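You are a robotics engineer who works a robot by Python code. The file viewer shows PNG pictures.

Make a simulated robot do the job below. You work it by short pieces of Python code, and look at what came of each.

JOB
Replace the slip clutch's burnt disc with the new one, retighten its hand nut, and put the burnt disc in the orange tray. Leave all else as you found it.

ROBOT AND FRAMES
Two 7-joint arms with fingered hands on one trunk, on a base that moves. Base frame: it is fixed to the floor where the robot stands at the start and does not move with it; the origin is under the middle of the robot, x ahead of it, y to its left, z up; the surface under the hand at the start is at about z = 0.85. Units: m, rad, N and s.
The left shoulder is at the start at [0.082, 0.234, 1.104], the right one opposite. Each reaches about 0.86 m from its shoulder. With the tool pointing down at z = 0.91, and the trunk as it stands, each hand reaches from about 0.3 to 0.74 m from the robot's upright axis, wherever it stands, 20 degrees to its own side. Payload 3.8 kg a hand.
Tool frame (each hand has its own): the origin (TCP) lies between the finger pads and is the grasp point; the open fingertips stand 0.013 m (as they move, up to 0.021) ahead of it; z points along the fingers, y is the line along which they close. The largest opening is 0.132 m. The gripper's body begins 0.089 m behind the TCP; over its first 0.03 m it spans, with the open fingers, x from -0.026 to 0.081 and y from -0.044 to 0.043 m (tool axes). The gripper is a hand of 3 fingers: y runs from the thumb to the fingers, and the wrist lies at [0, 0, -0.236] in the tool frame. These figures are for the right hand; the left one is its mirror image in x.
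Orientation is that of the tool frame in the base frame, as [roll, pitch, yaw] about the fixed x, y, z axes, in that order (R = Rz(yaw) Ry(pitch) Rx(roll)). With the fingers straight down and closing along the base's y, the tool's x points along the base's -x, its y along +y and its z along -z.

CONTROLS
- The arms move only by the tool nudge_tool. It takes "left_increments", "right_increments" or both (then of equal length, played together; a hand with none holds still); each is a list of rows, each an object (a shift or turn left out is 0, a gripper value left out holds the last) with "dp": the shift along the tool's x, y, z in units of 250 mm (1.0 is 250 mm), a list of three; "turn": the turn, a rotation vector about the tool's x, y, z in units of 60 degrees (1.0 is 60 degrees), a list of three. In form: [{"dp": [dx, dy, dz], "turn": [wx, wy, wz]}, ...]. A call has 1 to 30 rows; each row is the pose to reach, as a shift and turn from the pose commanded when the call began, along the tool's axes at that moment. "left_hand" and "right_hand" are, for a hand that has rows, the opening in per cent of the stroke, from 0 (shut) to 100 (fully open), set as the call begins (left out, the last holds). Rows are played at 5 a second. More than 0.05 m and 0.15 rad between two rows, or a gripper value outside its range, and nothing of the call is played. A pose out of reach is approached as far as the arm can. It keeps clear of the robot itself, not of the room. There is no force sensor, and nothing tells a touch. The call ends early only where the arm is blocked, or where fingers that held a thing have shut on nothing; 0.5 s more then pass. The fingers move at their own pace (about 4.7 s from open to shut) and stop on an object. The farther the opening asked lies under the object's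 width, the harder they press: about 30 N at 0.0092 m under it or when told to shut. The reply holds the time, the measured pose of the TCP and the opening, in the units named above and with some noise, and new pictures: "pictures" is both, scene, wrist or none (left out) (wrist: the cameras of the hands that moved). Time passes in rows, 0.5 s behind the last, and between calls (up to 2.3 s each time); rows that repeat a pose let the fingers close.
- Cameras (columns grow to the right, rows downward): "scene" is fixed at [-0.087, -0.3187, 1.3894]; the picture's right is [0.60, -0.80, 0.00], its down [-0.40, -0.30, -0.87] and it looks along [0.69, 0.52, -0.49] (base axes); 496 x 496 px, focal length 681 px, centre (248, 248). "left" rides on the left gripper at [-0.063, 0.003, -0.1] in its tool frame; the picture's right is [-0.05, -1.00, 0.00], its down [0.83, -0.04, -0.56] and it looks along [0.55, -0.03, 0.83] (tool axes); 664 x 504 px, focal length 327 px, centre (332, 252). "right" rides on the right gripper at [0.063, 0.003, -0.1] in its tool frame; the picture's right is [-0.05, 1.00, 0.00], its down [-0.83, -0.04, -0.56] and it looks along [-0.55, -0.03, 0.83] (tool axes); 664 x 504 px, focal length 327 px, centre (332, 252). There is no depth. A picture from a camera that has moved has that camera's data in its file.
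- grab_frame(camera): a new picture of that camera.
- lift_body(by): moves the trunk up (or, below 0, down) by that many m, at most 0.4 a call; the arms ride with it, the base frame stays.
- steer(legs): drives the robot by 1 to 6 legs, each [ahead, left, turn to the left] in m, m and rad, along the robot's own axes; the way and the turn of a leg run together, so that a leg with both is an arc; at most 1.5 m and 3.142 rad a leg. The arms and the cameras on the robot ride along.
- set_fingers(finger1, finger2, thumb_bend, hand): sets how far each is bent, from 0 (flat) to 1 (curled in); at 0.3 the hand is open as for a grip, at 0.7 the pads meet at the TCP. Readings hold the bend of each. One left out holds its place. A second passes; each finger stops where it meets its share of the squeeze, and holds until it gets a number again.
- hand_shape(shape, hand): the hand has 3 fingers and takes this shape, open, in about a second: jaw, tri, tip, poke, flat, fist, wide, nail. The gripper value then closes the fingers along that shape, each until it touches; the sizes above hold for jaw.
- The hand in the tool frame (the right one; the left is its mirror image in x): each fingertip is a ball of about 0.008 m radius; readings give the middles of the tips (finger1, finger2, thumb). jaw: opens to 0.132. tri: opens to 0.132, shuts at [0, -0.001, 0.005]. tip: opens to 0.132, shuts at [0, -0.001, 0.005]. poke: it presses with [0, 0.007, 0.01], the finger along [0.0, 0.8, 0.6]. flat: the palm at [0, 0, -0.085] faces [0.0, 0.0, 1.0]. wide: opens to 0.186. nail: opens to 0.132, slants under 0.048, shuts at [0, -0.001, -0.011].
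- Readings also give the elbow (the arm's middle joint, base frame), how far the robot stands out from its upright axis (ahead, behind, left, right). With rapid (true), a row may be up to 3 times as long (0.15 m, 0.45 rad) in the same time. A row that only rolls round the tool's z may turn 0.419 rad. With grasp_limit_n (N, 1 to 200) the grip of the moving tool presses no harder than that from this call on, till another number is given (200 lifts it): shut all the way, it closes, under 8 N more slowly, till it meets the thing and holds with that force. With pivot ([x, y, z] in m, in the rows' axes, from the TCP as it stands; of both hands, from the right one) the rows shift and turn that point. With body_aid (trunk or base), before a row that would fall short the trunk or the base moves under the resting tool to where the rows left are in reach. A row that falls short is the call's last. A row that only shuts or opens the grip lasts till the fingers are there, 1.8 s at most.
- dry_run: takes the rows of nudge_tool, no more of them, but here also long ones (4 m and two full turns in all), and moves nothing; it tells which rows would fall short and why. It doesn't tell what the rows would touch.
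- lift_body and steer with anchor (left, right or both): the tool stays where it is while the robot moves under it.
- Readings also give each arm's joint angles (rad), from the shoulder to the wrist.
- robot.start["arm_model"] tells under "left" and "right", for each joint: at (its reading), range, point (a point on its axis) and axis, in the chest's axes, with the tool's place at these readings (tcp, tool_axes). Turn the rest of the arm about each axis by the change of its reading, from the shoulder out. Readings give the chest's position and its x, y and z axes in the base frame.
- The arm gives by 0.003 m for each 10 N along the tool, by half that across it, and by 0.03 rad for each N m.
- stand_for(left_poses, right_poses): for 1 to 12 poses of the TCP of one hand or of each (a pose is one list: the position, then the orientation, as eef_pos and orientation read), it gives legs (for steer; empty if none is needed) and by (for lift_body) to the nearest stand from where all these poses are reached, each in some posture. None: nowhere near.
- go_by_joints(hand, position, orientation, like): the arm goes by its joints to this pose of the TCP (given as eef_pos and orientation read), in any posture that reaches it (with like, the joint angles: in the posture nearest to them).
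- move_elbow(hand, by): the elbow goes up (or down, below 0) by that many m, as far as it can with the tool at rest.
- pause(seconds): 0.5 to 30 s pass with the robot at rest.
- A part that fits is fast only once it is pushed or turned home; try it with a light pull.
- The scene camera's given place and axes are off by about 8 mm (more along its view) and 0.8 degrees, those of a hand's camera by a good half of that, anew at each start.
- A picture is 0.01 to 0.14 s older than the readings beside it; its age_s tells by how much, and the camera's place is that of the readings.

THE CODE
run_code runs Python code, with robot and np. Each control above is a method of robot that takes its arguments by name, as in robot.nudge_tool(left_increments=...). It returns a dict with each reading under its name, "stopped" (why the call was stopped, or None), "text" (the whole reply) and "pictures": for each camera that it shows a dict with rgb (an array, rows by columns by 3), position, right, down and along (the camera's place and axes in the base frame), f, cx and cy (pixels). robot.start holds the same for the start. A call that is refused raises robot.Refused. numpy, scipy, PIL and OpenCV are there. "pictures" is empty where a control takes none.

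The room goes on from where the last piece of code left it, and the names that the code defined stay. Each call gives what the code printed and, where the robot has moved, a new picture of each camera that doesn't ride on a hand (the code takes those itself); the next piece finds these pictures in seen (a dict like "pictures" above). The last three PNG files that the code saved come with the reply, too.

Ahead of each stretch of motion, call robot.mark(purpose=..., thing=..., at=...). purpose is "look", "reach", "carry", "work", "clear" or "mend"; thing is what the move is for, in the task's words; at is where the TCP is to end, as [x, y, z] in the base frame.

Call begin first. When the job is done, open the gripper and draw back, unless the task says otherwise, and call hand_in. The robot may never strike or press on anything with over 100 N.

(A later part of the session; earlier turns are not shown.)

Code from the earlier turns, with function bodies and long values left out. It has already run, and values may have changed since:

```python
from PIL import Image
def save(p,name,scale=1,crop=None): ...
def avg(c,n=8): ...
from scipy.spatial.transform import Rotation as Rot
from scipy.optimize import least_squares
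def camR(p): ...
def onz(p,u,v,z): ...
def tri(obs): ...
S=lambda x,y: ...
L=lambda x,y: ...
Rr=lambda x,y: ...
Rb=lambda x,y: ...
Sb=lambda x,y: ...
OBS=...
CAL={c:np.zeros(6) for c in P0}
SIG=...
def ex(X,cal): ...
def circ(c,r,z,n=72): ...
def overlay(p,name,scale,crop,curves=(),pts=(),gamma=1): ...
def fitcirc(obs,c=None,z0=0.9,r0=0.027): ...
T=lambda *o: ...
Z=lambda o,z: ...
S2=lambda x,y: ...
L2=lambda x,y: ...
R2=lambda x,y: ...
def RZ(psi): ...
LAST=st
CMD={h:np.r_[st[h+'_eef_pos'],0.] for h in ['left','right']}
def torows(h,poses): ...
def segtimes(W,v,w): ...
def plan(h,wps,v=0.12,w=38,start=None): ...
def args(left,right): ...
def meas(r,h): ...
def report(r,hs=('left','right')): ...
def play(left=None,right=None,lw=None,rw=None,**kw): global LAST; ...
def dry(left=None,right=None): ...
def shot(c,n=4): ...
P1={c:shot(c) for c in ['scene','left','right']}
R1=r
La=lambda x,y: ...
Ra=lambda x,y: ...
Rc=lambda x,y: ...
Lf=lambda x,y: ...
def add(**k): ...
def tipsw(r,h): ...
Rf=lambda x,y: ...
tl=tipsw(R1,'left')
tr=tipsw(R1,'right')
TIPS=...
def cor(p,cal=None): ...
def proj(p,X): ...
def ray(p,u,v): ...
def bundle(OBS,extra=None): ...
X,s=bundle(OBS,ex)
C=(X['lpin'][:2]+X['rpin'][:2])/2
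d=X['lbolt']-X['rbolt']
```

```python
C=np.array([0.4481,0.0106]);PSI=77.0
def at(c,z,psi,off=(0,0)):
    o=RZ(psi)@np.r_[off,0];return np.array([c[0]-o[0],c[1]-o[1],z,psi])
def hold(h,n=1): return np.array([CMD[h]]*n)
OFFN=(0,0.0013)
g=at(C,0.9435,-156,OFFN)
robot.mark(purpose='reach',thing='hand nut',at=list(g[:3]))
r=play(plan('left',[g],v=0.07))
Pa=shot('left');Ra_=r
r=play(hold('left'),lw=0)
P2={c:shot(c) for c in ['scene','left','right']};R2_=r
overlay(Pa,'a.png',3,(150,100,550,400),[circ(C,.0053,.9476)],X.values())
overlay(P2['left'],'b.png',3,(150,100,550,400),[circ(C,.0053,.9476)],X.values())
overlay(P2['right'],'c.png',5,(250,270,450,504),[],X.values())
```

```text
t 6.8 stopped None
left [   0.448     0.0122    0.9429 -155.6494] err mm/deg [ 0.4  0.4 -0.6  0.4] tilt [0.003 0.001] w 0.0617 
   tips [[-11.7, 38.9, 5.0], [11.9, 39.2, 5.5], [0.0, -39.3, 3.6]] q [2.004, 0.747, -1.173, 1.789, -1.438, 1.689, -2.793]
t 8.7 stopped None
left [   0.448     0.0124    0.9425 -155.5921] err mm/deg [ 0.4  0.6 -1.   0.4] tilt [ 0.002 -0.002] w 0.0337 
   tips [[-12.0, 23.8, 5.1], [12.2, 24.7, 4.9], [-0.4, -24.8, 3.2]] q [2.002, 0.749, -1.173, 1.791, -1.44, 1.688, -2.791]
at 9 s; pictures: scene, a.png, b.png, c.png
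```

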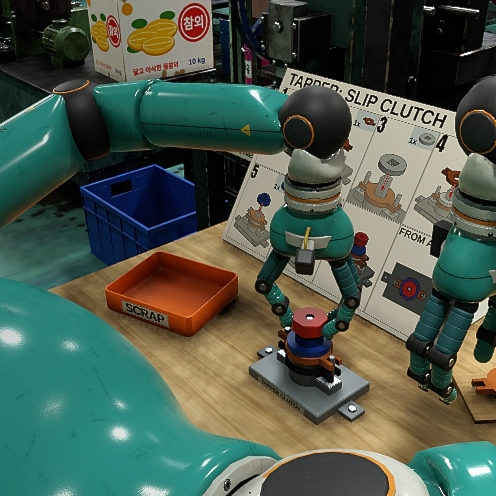

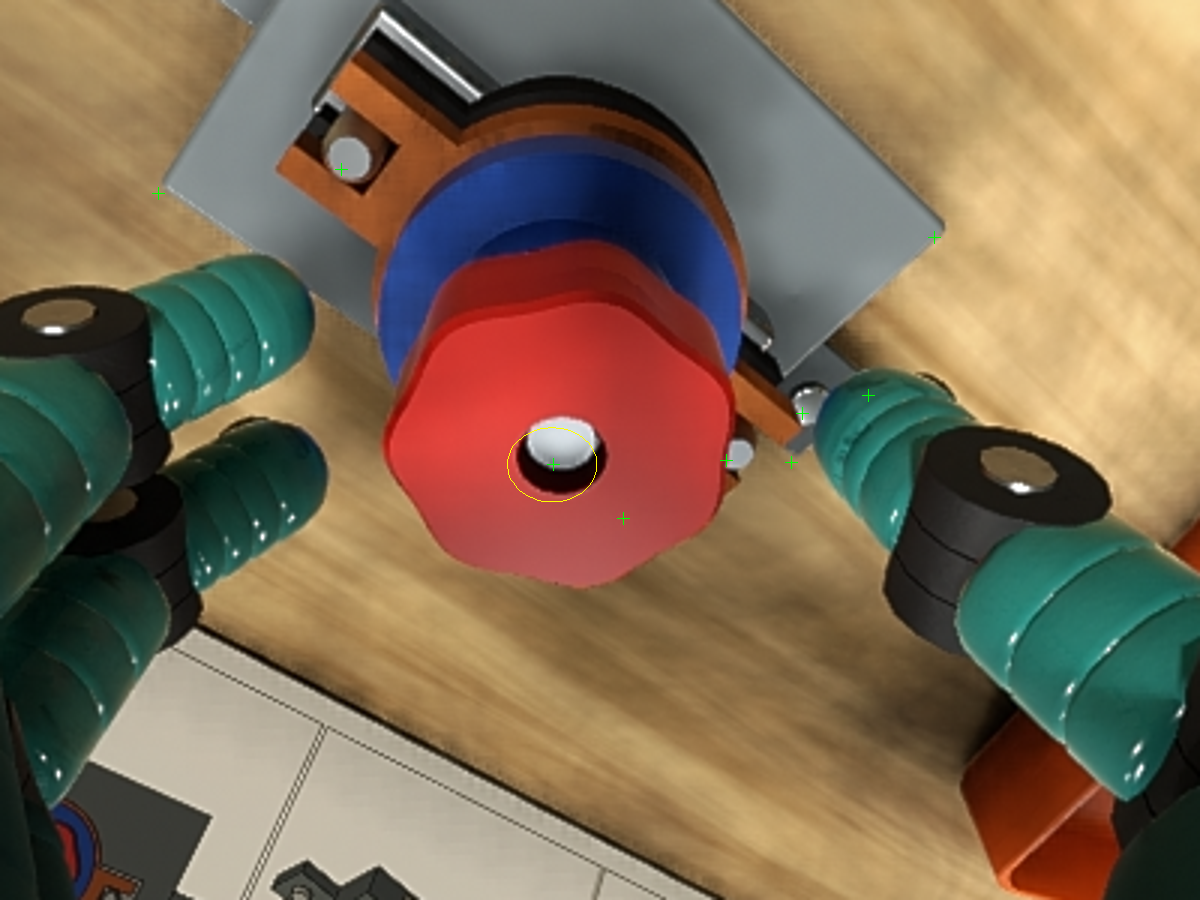

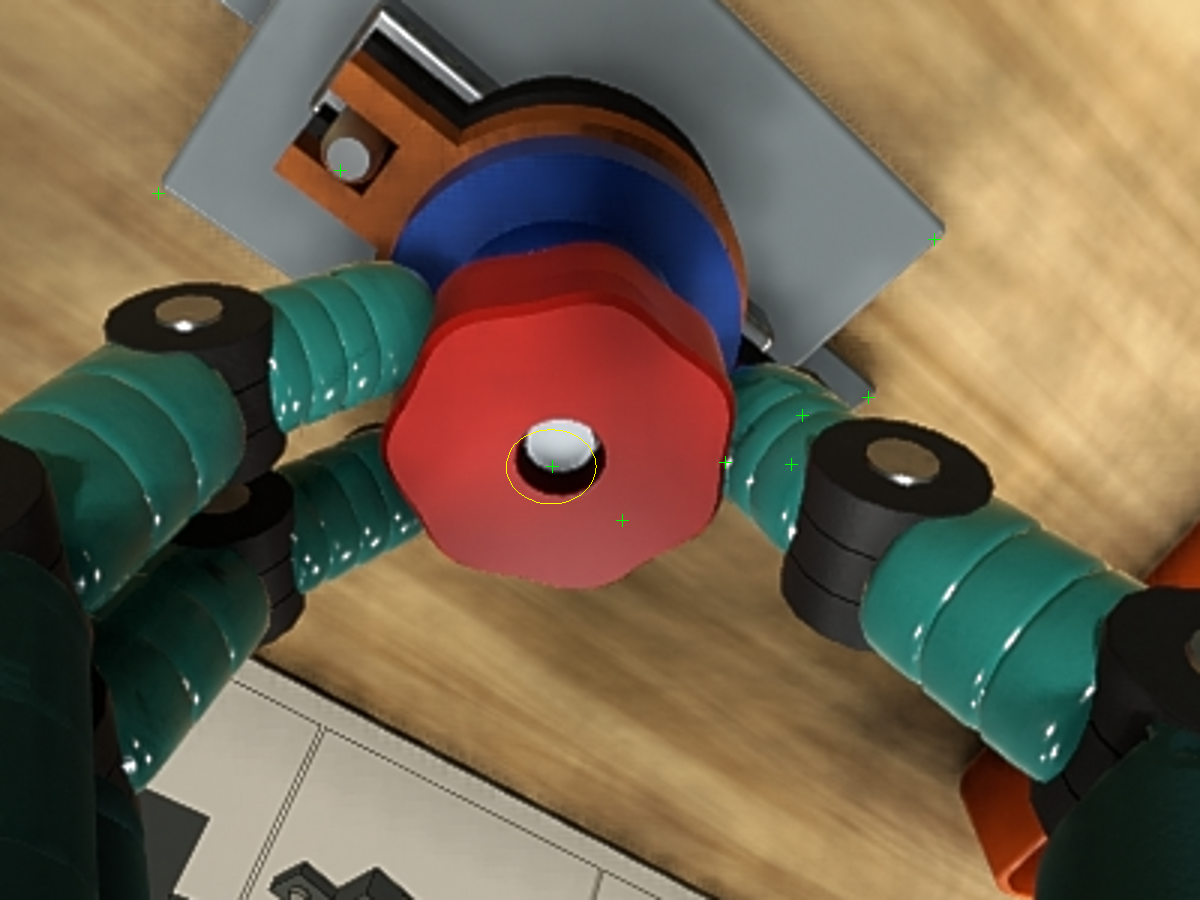

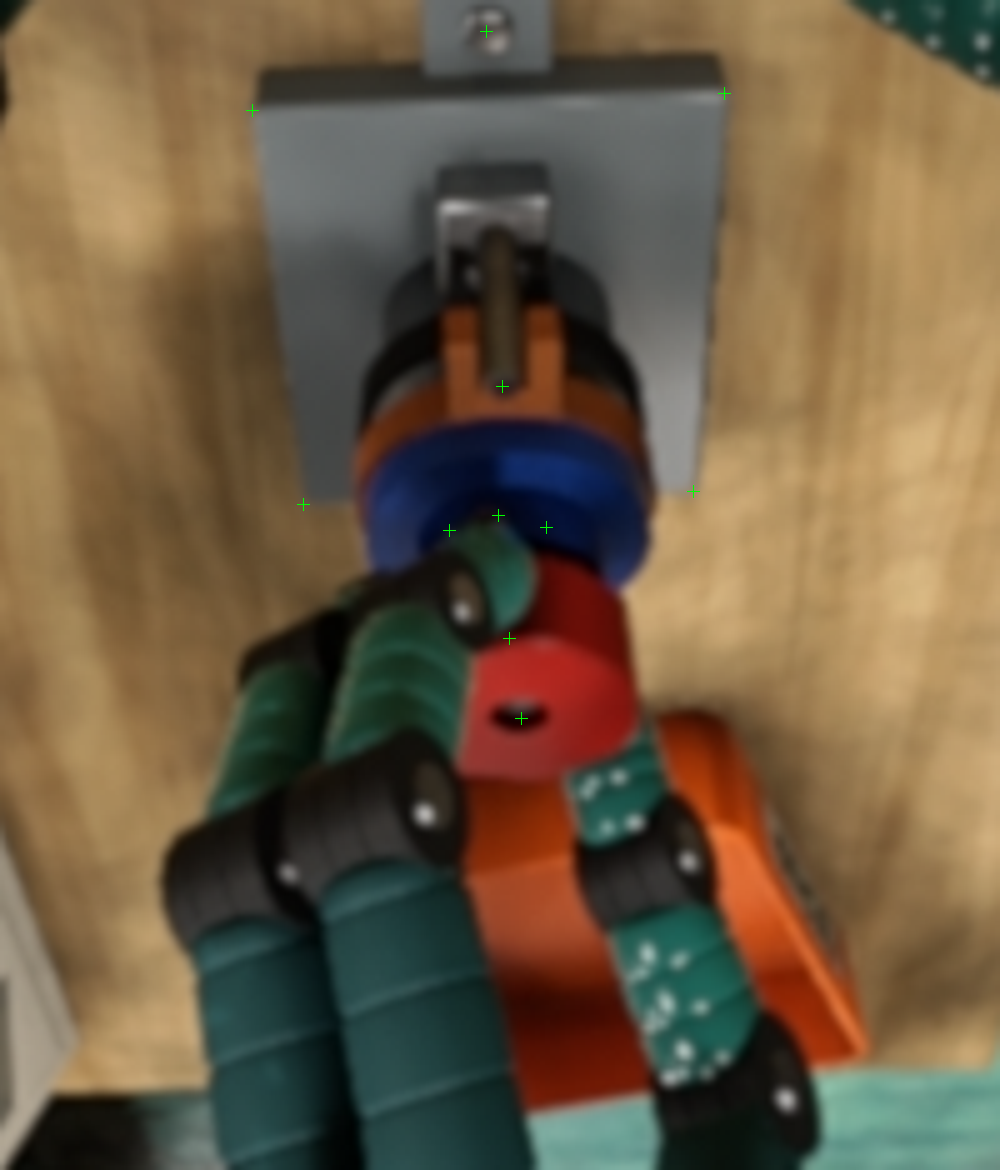

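```python
def screw(h,c,z1,psi1,off,step=8.3):
    z0,p0=CMD[h][2:];n=int(np.ceil(abs(psi1-p0)/step))
    return np.array([at(c,z0+(z1-z0)*k/n,p0+(psi1-p0)*k/n,off) for k in range(1,n+1)])
q=screw('left',C,0.945,-2,OFFN)
robot.mark(purpose='work',thing='hand nut',at=list(q[-1,:3]))
r=play(q)
P3={c:shot(c) for c in ['scene','left','right']}
overlay(P3['scene'],'a.png',8,(250,270,380,400),[],X.values())
overlay(P3['left'],'b.png',3,(150,50,550,400),[circ(C,.0053,.9476)],X.values())
overlay(P3['right'],'c.png',5,(250,270,450,504),[],X.values())
```

```text
t 12.9 stopped None
left [ 0.4467  0.0093  0.9444 -1.9251] err mm/deg [-1.4 -0.  -0.6  0.1] tilt [-0.001  0.007] w 0.0331 
   tips [[-12.0, 23.8, 5.1], [12.2, 24.7, 4.9], [-0.4, -24.8, 3.2]] q [2.124, 0.773, -1.33, 1.78, -1.351, 1.573, -0.131]
at 13 s; pictures: scene, a.png, b.png, c.png
```

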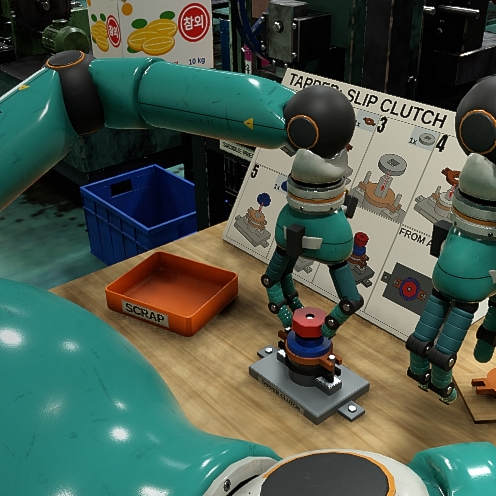

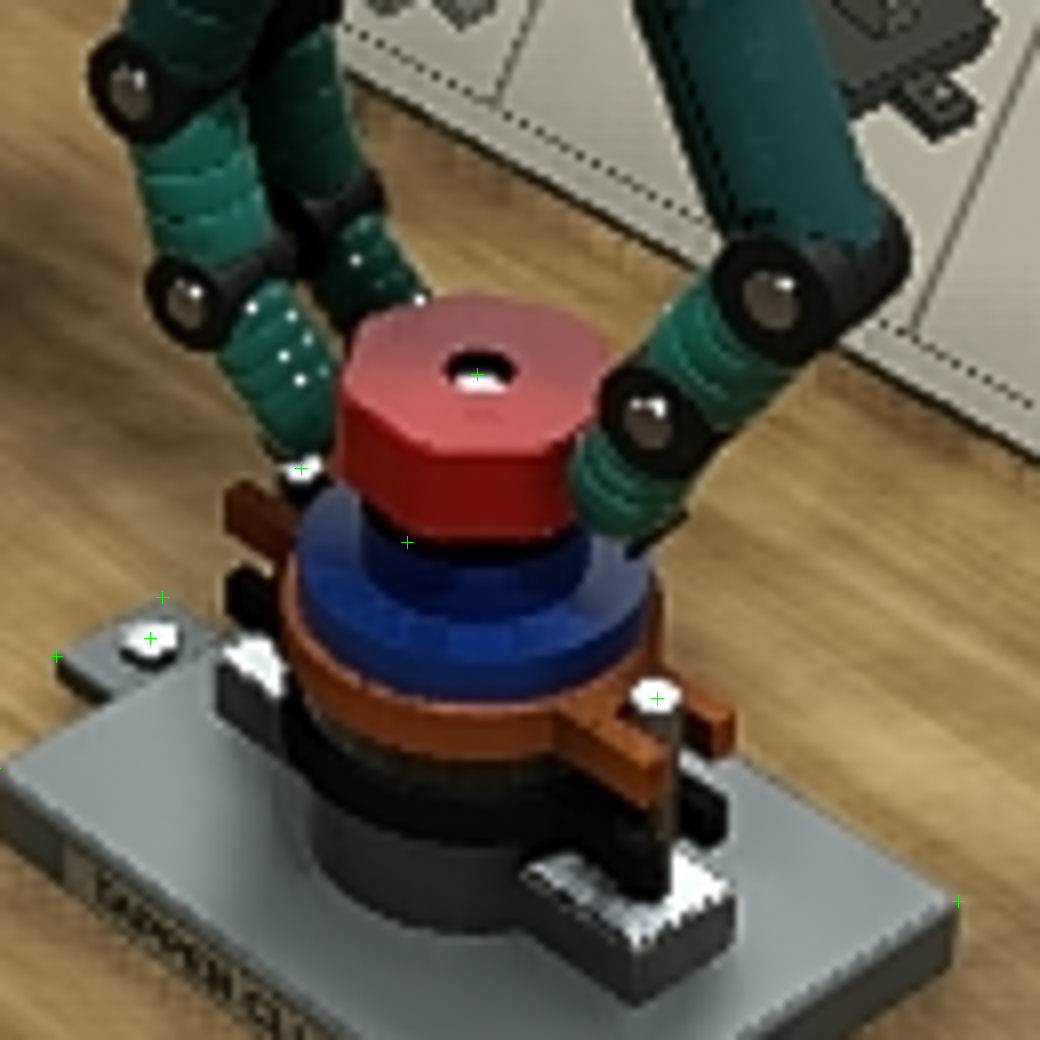

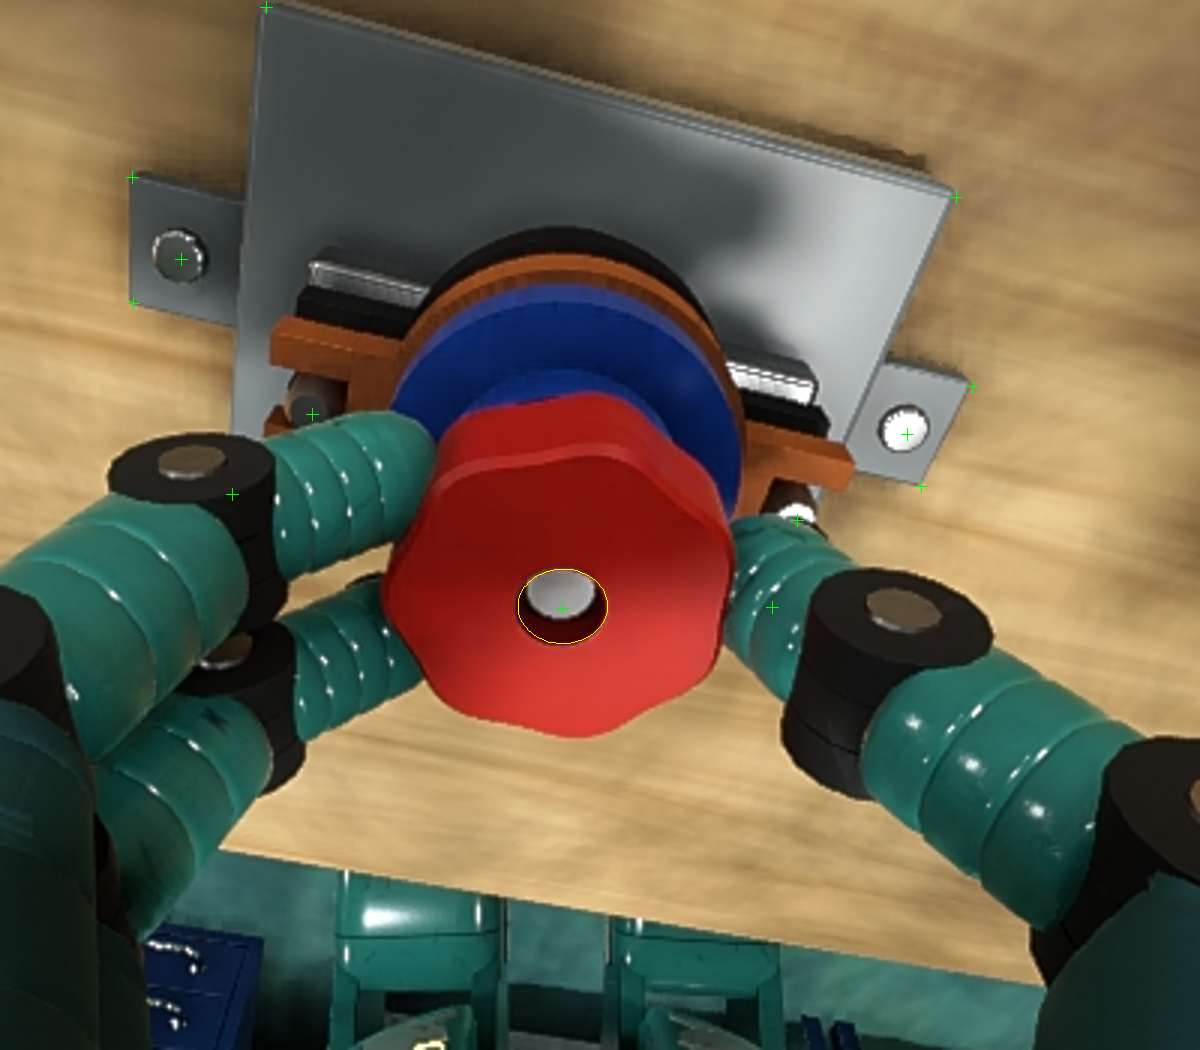

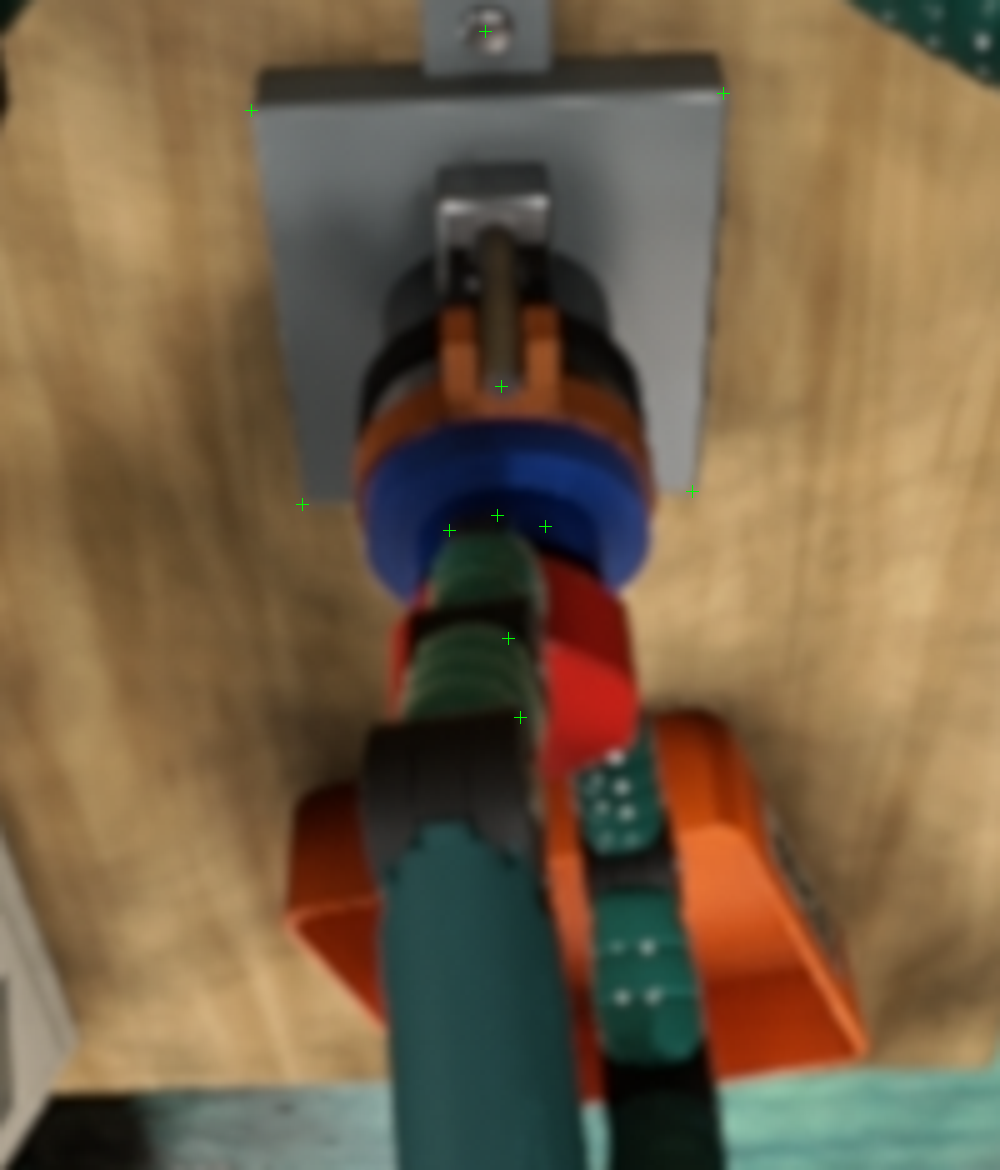

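```python
q=screw('left',C,0.9455,152.6,OFFN)
robot.mark(purpose='work',thing='hand nut',at=list(q[-1,:3]))
r=play(q)
P4={c:shot(c) for c in ['scene','left','right']}
def strip(ps,name,crop,scale,gamma=1):
    ims=[Image.fromarray((255*(np.clip(p['rgb'],0,255)/255.)**gamma).astype(np.uint8)).crop(crop) for p in ps]
    ims=[i.resize((i.width*scale,i.height*scale),Image.BICUBIC) for i in ims]
    Image.fromarray(np.hstack([np.array(i) for i in ims])).save(name)
strip([P2['scene'],P3['scene'],P4['scene']],'a.png',(282,295,338,370),9,.7)
strip([P2['left'],P3['left'],P4['left']],'c.png',(315,230,360,275),10)
overlay(P4['left'],'b.png',3,(150,50,550,400),[circ(C,.0053,.9476)],X.values())
```

```text
t 17.0 stopped None
left [  0.4486   0.0119   0.9448 152.4995] err mm/deg [-0.1  0.1 -0.7 -0.1] tilt [-0.007 -0.004] w 0.0325 
   tips [[-12.0, 23.8, 5.1], [12.2, 24.7, 4.9], [0.5, -23.9, 3.1]] q [2.281, 0.805, -1.546, 1.782, -1.23, 1.405, 2.508]
at 17 s; pictures: scene, a.png, c.png, b.png
```

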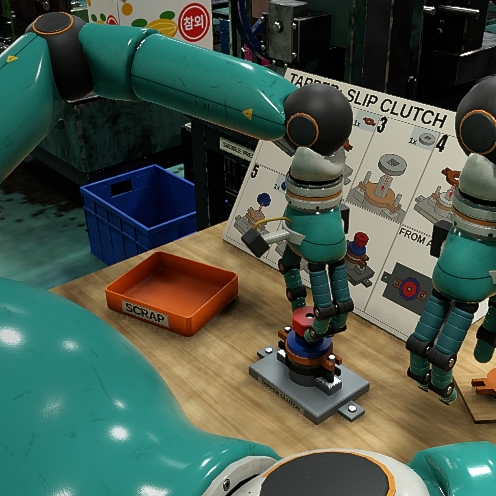

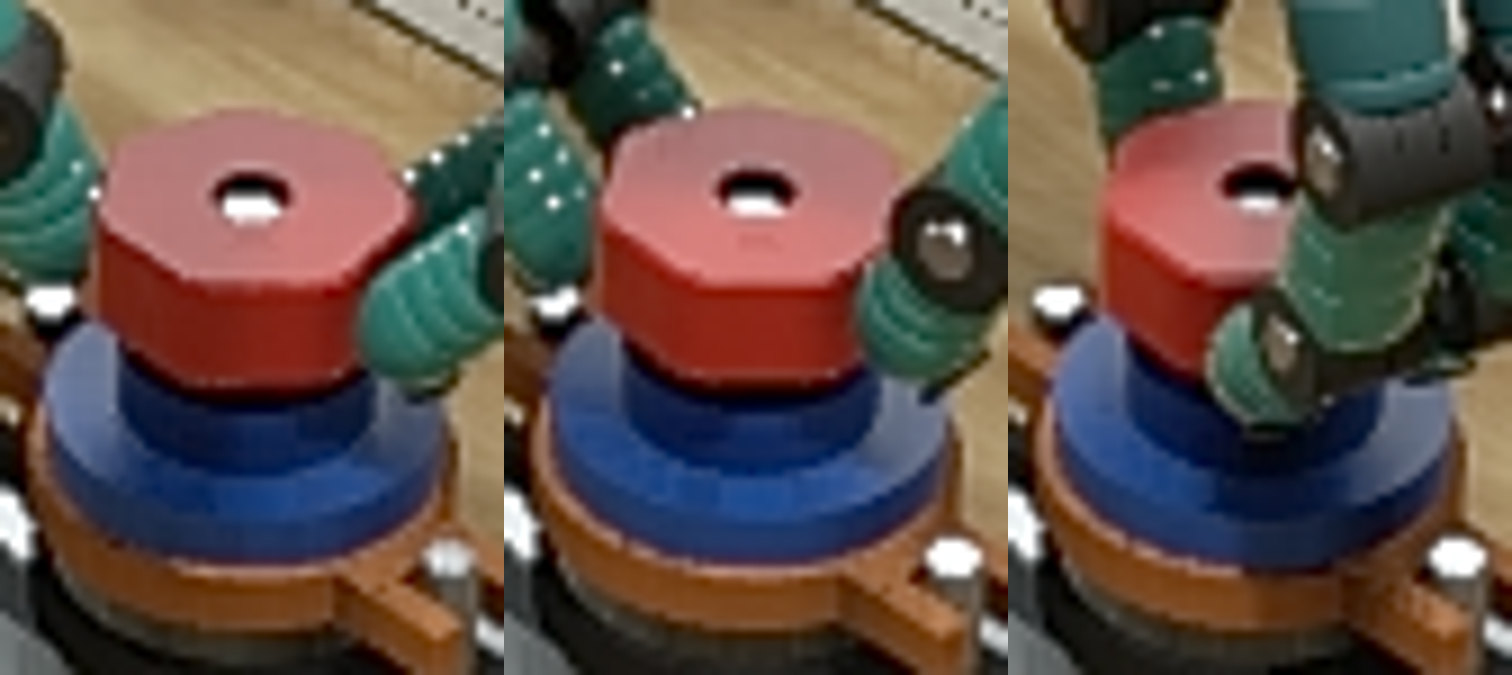

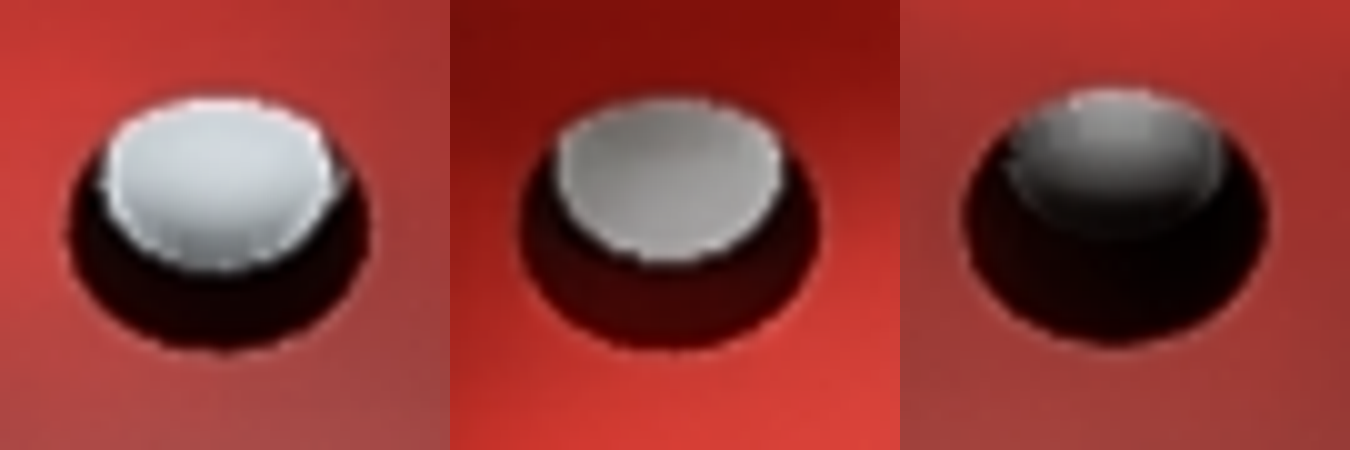

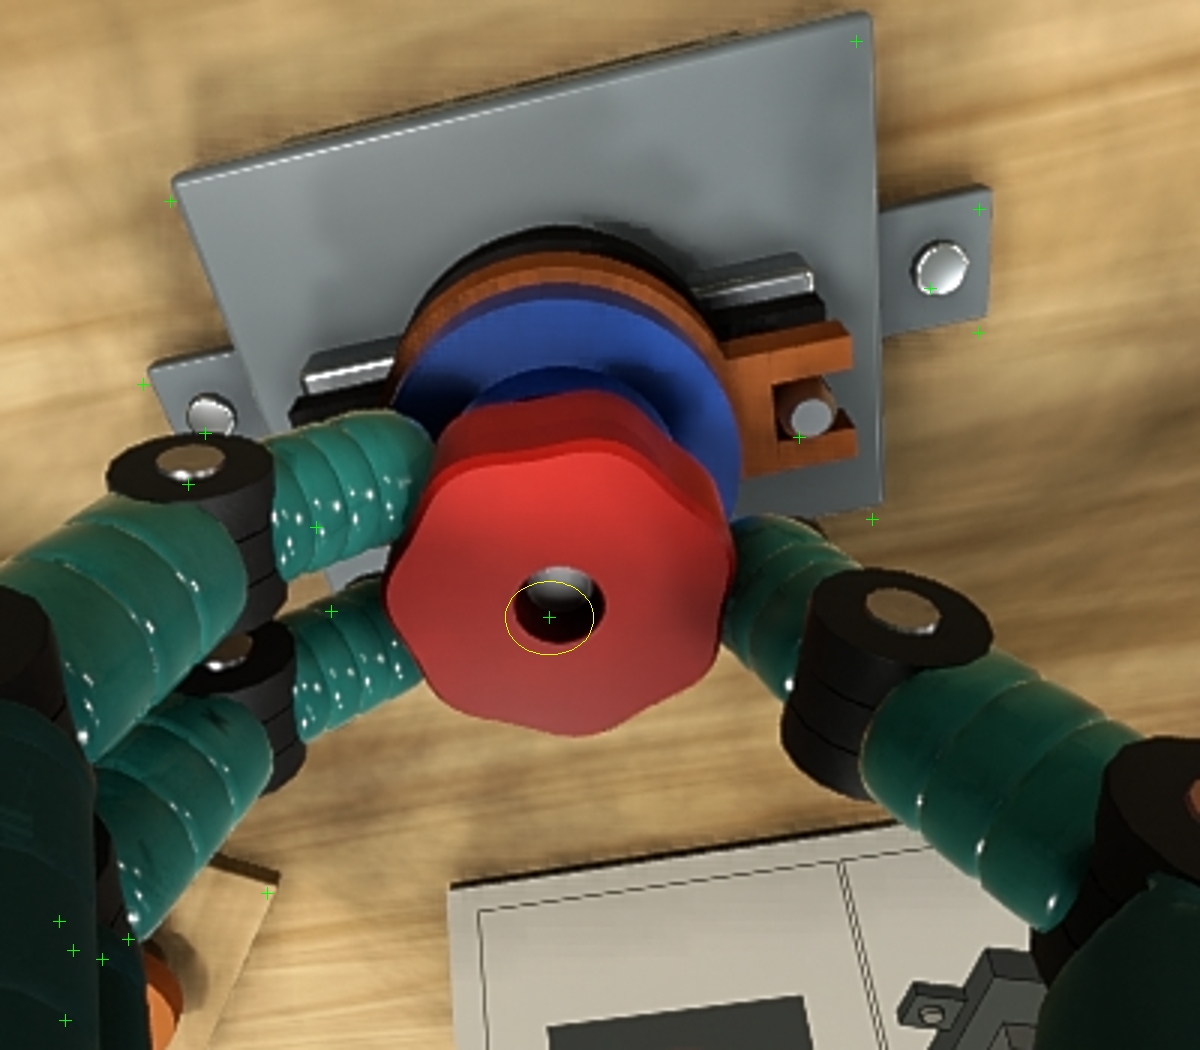

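```python
Image.fromarray(P1['left']['rgb'].astype(np.uint8)).crop((335,350,470,500)).rotate(180).resize((135*8,150*8),Image.BICUBIC).save('a.png')
Image.fromarray(P2['left']['rgb'].astype(np.uint8)).crop((200,320,500,504)).rotate(180).resize((300*5,184*5),Image.BICUBIC).save('b.png')
save(P4['scene'],'c.png',8,(345,110,470,240))
```

```text
at 17 s; pictures: a.png, b.png, c.png
```

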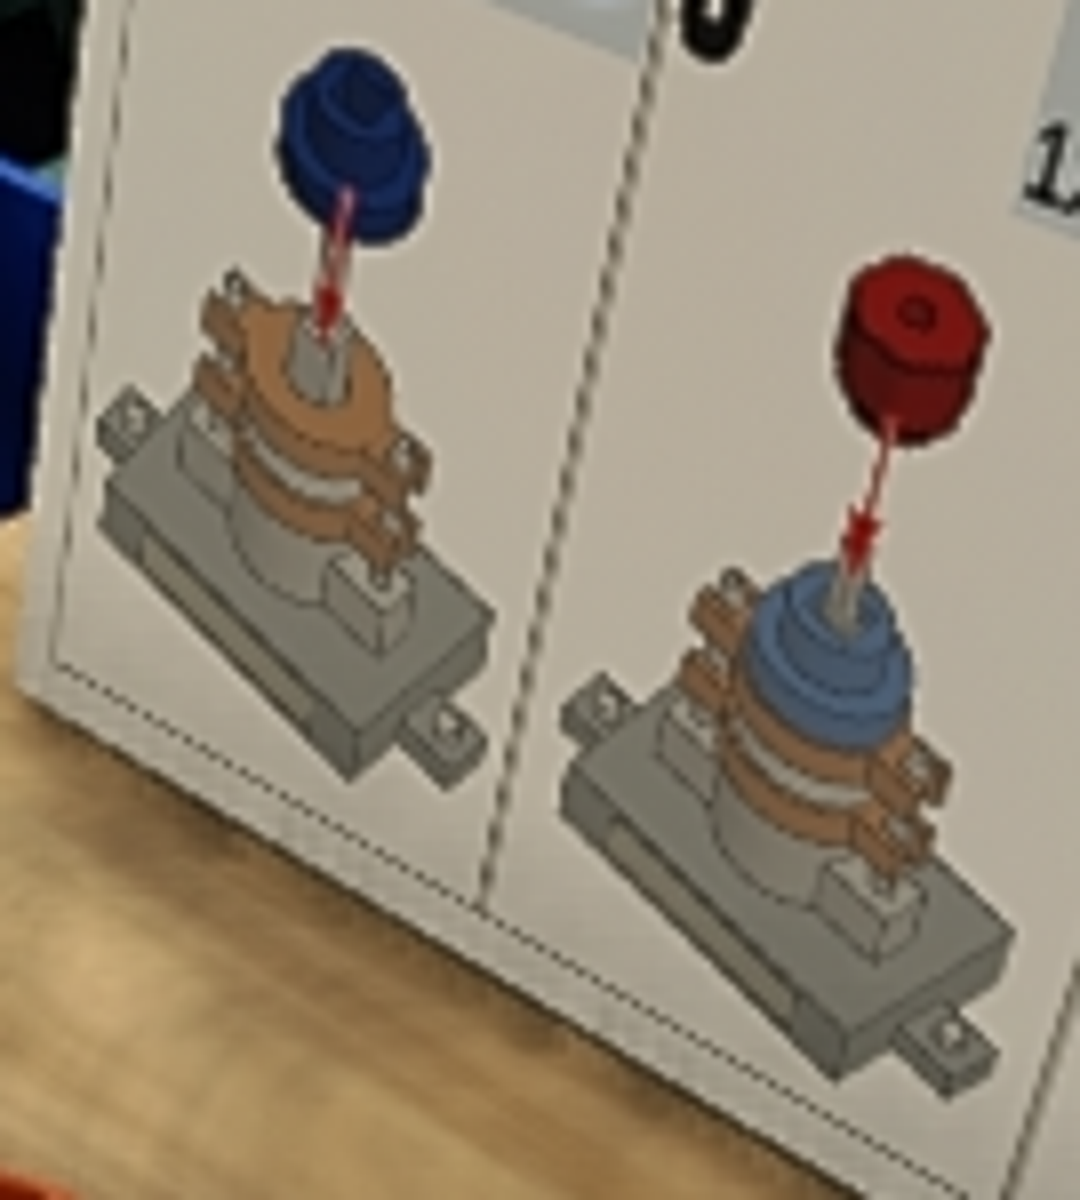

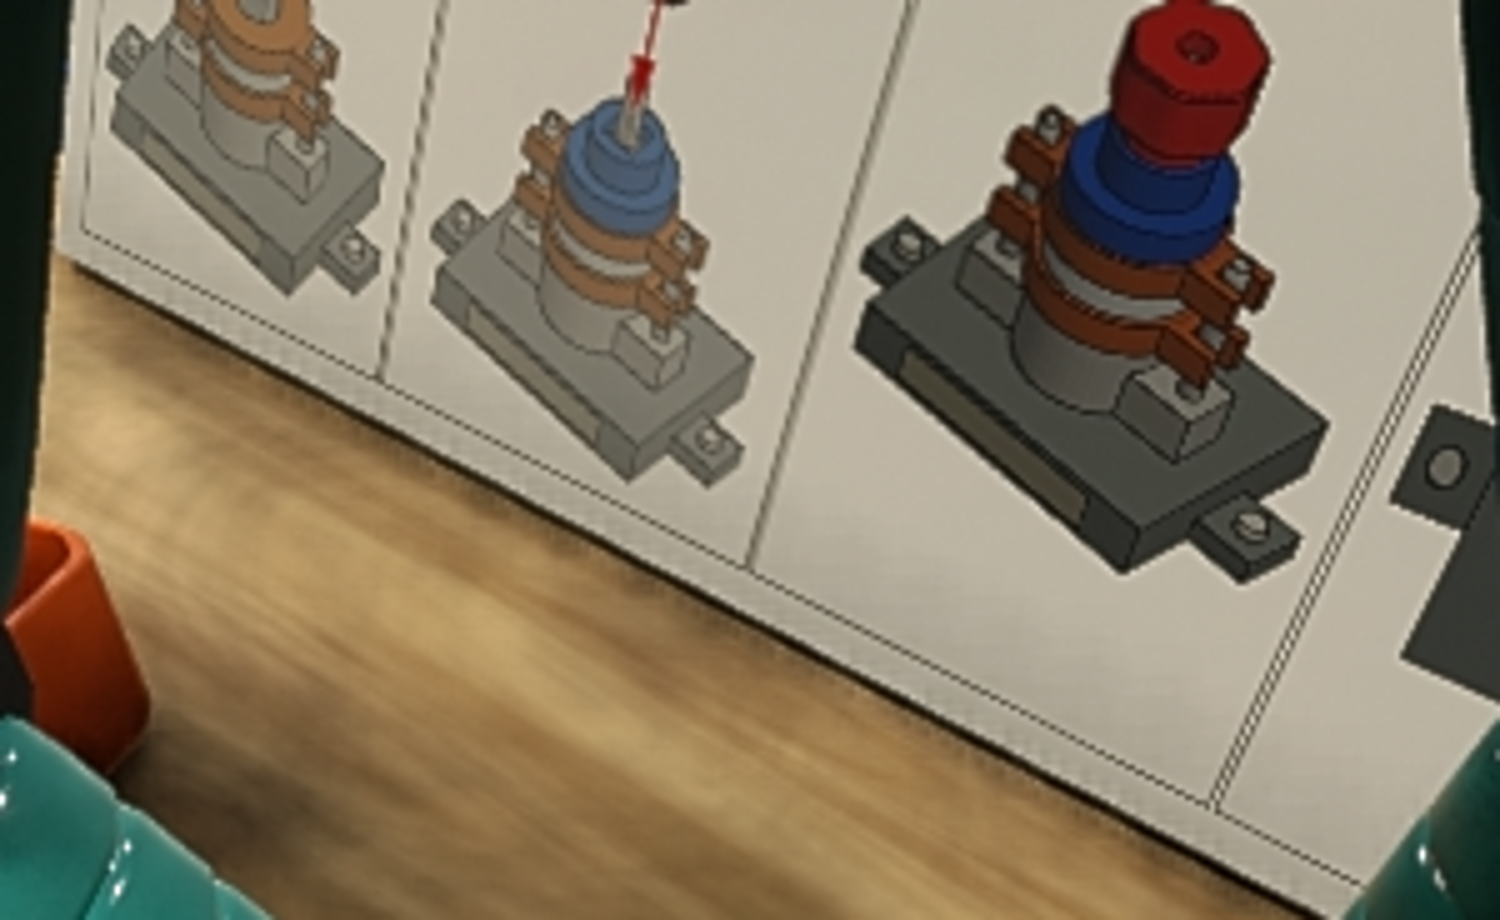

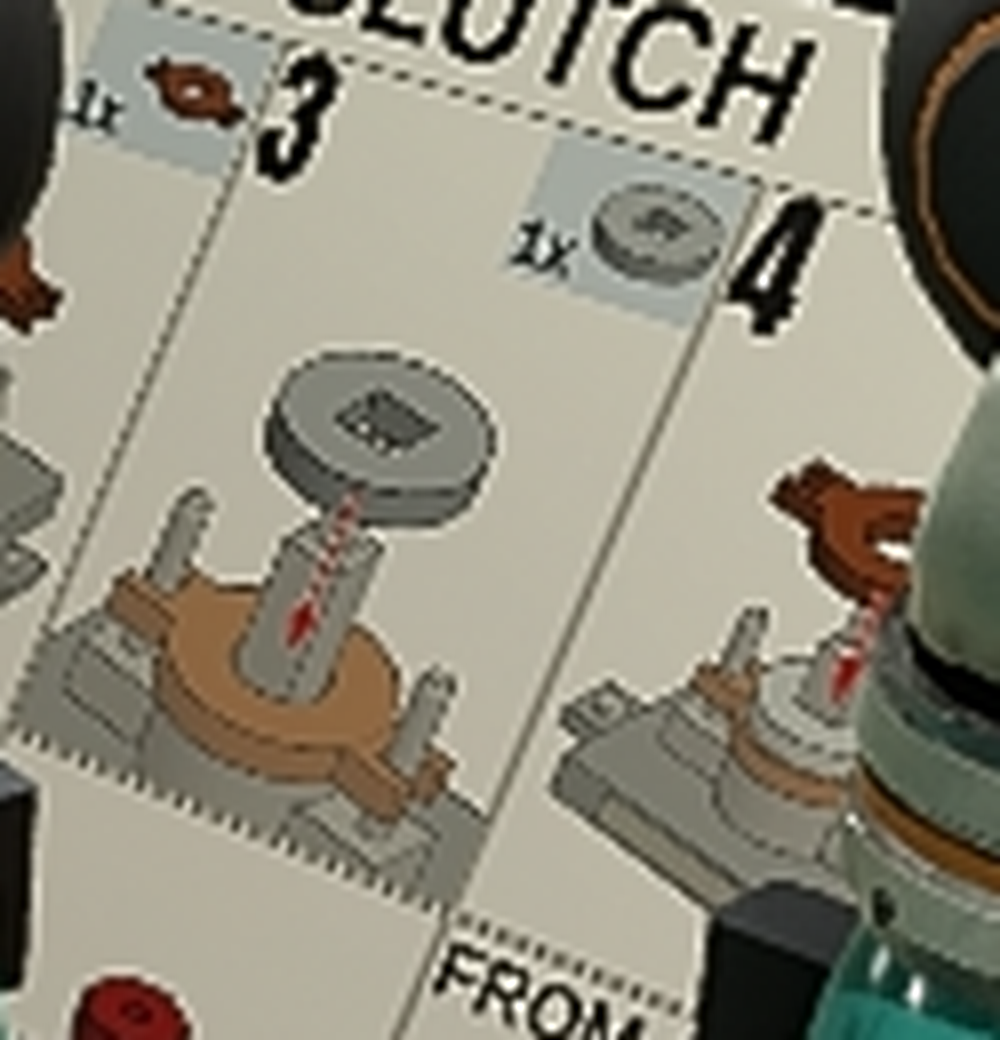

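```python
def toolcam(p,r,h):
    R=Rot.from_euler('xyz',r[h+'_orientation']).as_matrix();q=dict(p)
    q['position']=R.T@(p['position']-r[h+'_eef_pos'])
    for k in ['right','down','along']: q[k]=R.T@p[k]
    return q
TC=dict(left=toolcam(P1['left'],R1,'left'),right=toolcam(P1['right'],R1,'right'))
print(TC['left']['position'],toolcam(P2['left'],R2_,'left')['position'],toolcam(P4['left'],r,'left')['position'],TC['left']['along'],toolcam(P4['left'],r,'left')['along'])
print('nut in tool',onz(cor(TC['left']),336.9,252.4,-0.0045))
def roll(h,dpsi,off,step,pre=0,post=0,lw=None,wait=0):
    global LAST
    n=int(np.ceil(abs(dpsi)/step))+1
    sp=np.r_[0.5,np.ones(n-2),0.5];a=np.cumsum(sp)/sp.sum()*dpsi
    seq=[(0,0)]*wait+([(pre,0)] if pre else [])+[(pre,x) for x in a]+([(pre+post,dpsi)] if post else [])
    rows=[dict(dp=[0,0,-z/0.25],turn=[0,0,float(-x/60)]) for z,x in seq]
    kw={h+'_increments':rows,'pivot':[off[0],off[1],0]}
    if lw is not None: kw[h+'_hand']=lw/0.132*100
    r=robot.nudge_tool(**kw);LAST=r
    c=CMD[h][:2]+(RZ(CMD[h][3])@np.r_[off,0])[:2]
    CMD[h]=at(c,CMD[h][2]+pre+post,CMD[h][3]+dpsi,off);report(r,[h])
    if r['stopped']:print(r['text'])
    return r
robot.mark(purpose='work',thing='hand nut',at=list(at(C,.9455,-156,OFFN)[:3]))
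r=roll('left',-308.6,OFFN,23,lw=0.053,wait=4)
Pb=shot('left');overlay(Pb,'a.png',3,(150,50,550,400),[circ(C,.0053,.949)],X.values())
```

```text
[-0.0605  0.0038 -0.1018] [-0.0629  0.0029 -0.1024] [-0.0633  0.0025 -0.1012] [ 0.5543 -0.0262  0.832 ] [ 0.5542 -0.0304  0.8319]
nut in tool [ 0.0004  0.002  -0.0045]
t 22.2 stopped None
left [   0.4479    0.0102    0.9467 -156.1069] err mm/deg [ 0.3 -1.6  1.2 -0.1] tilt [-0.001 -0.005] w 0.0528 
   tips [[-12.1, 33.8, 4.9], [11.4, 35.0, 5.2], [0.4, -34.9, 4.1]] q [2.005, 0.749, -1.164, 1.785, -1.433, 1.695, -2.803]
at 22 s; pictures: scene, a.png
```

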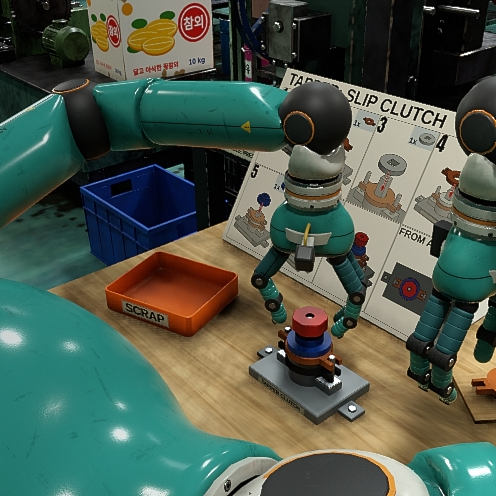

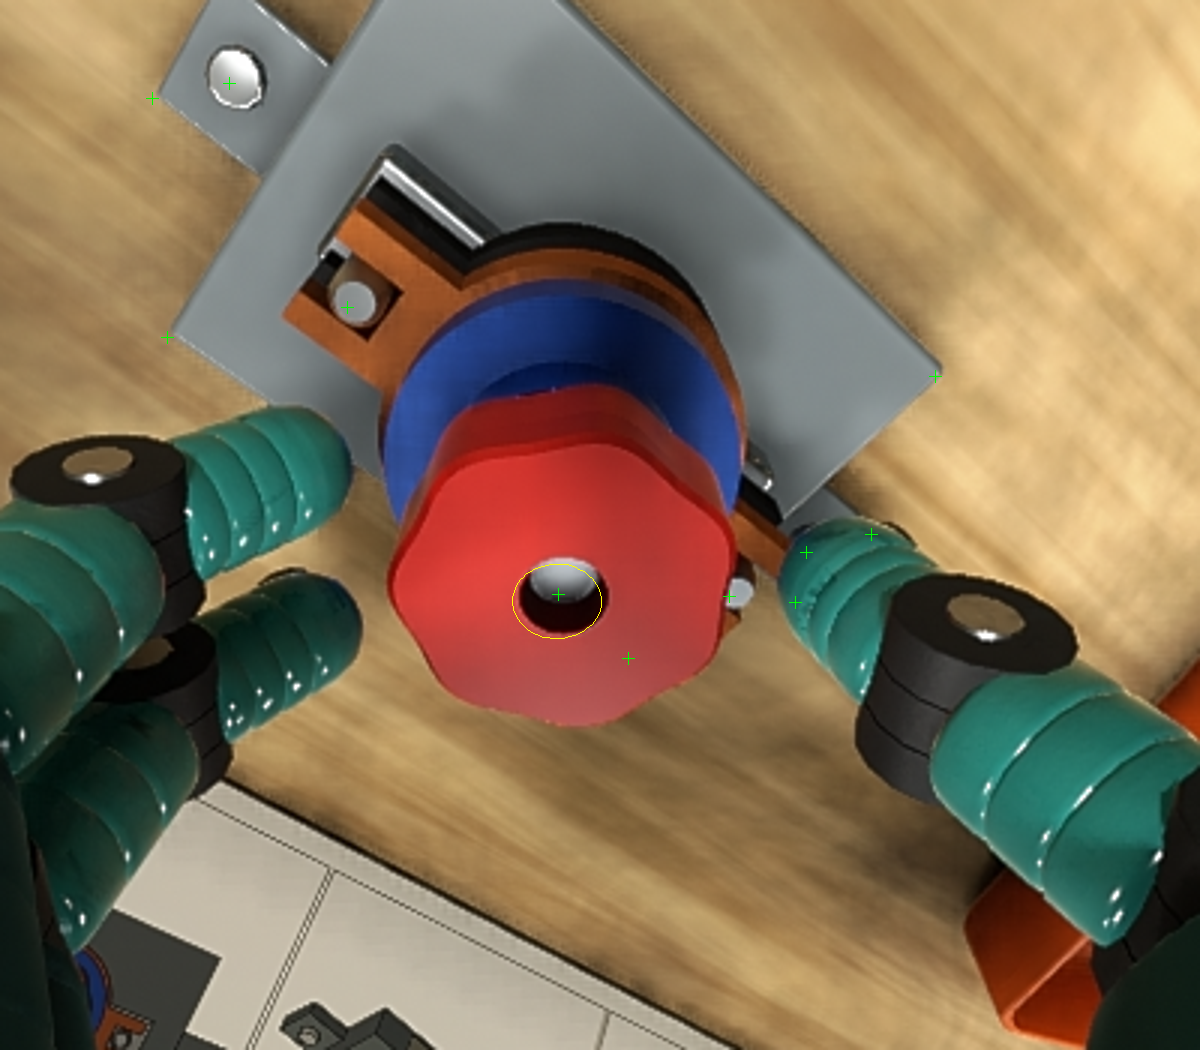

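```python
robot.mark(purpose='work',thing='hand nut',at=list(at(C,.949,152.6,OFFN)[:3]))
r=play(np.array([at(C,.9447,-156,OFFN)]*5),lw=0)
r=roll('left',308.6,OFFN,16,pre=0.0012,post=0.003)
P5={c:shot(c) for c in ['scene','left','right']}
strip([P2['scene'],P4['scene'],P5['scene']],'a.png',(282,295,338,370),9,.7)
strip([P2['left'],P4['left'],P5['left']],'c.png',(315,225,360,275),10,.6)
overlay(P5['left'],'b.png',3,(150,50,550,400),[],X.values())
```

```text
t 24.3 stopped None
left [   0.4485    0.0119    0.9461 -155.8782] err mm/deg [0.9 0.1 1.4 0.1] tilt [-0.001 -0.003] w 0.0334 
   tips [[-11.8, 25.2, 5.1], [11.7, 23.4, 5.4], [0.4, -25.1, 3.6]] q [2.004, 0.75, -1.164, 1.787, -1.435, 1.693, -2.801]
t 29.4 stopped None
left [  0.449    0.0106   0.9478 152.3833] err mm/deg [ 0.3 -1.2 -1.1 -0.2] tilt [-0.    -0.003] w 0.0325 
   tips [[-11.8, 25.2, 5.1], [11.7, 23.4, 5.4], [0.4, -25.1, 3.6]] q [2.278, 0.805, -1.536, 1.78, -1.236, 1.415, 2.51]
at 29 s; pictures: scene, a.png, c.png, b.png
```

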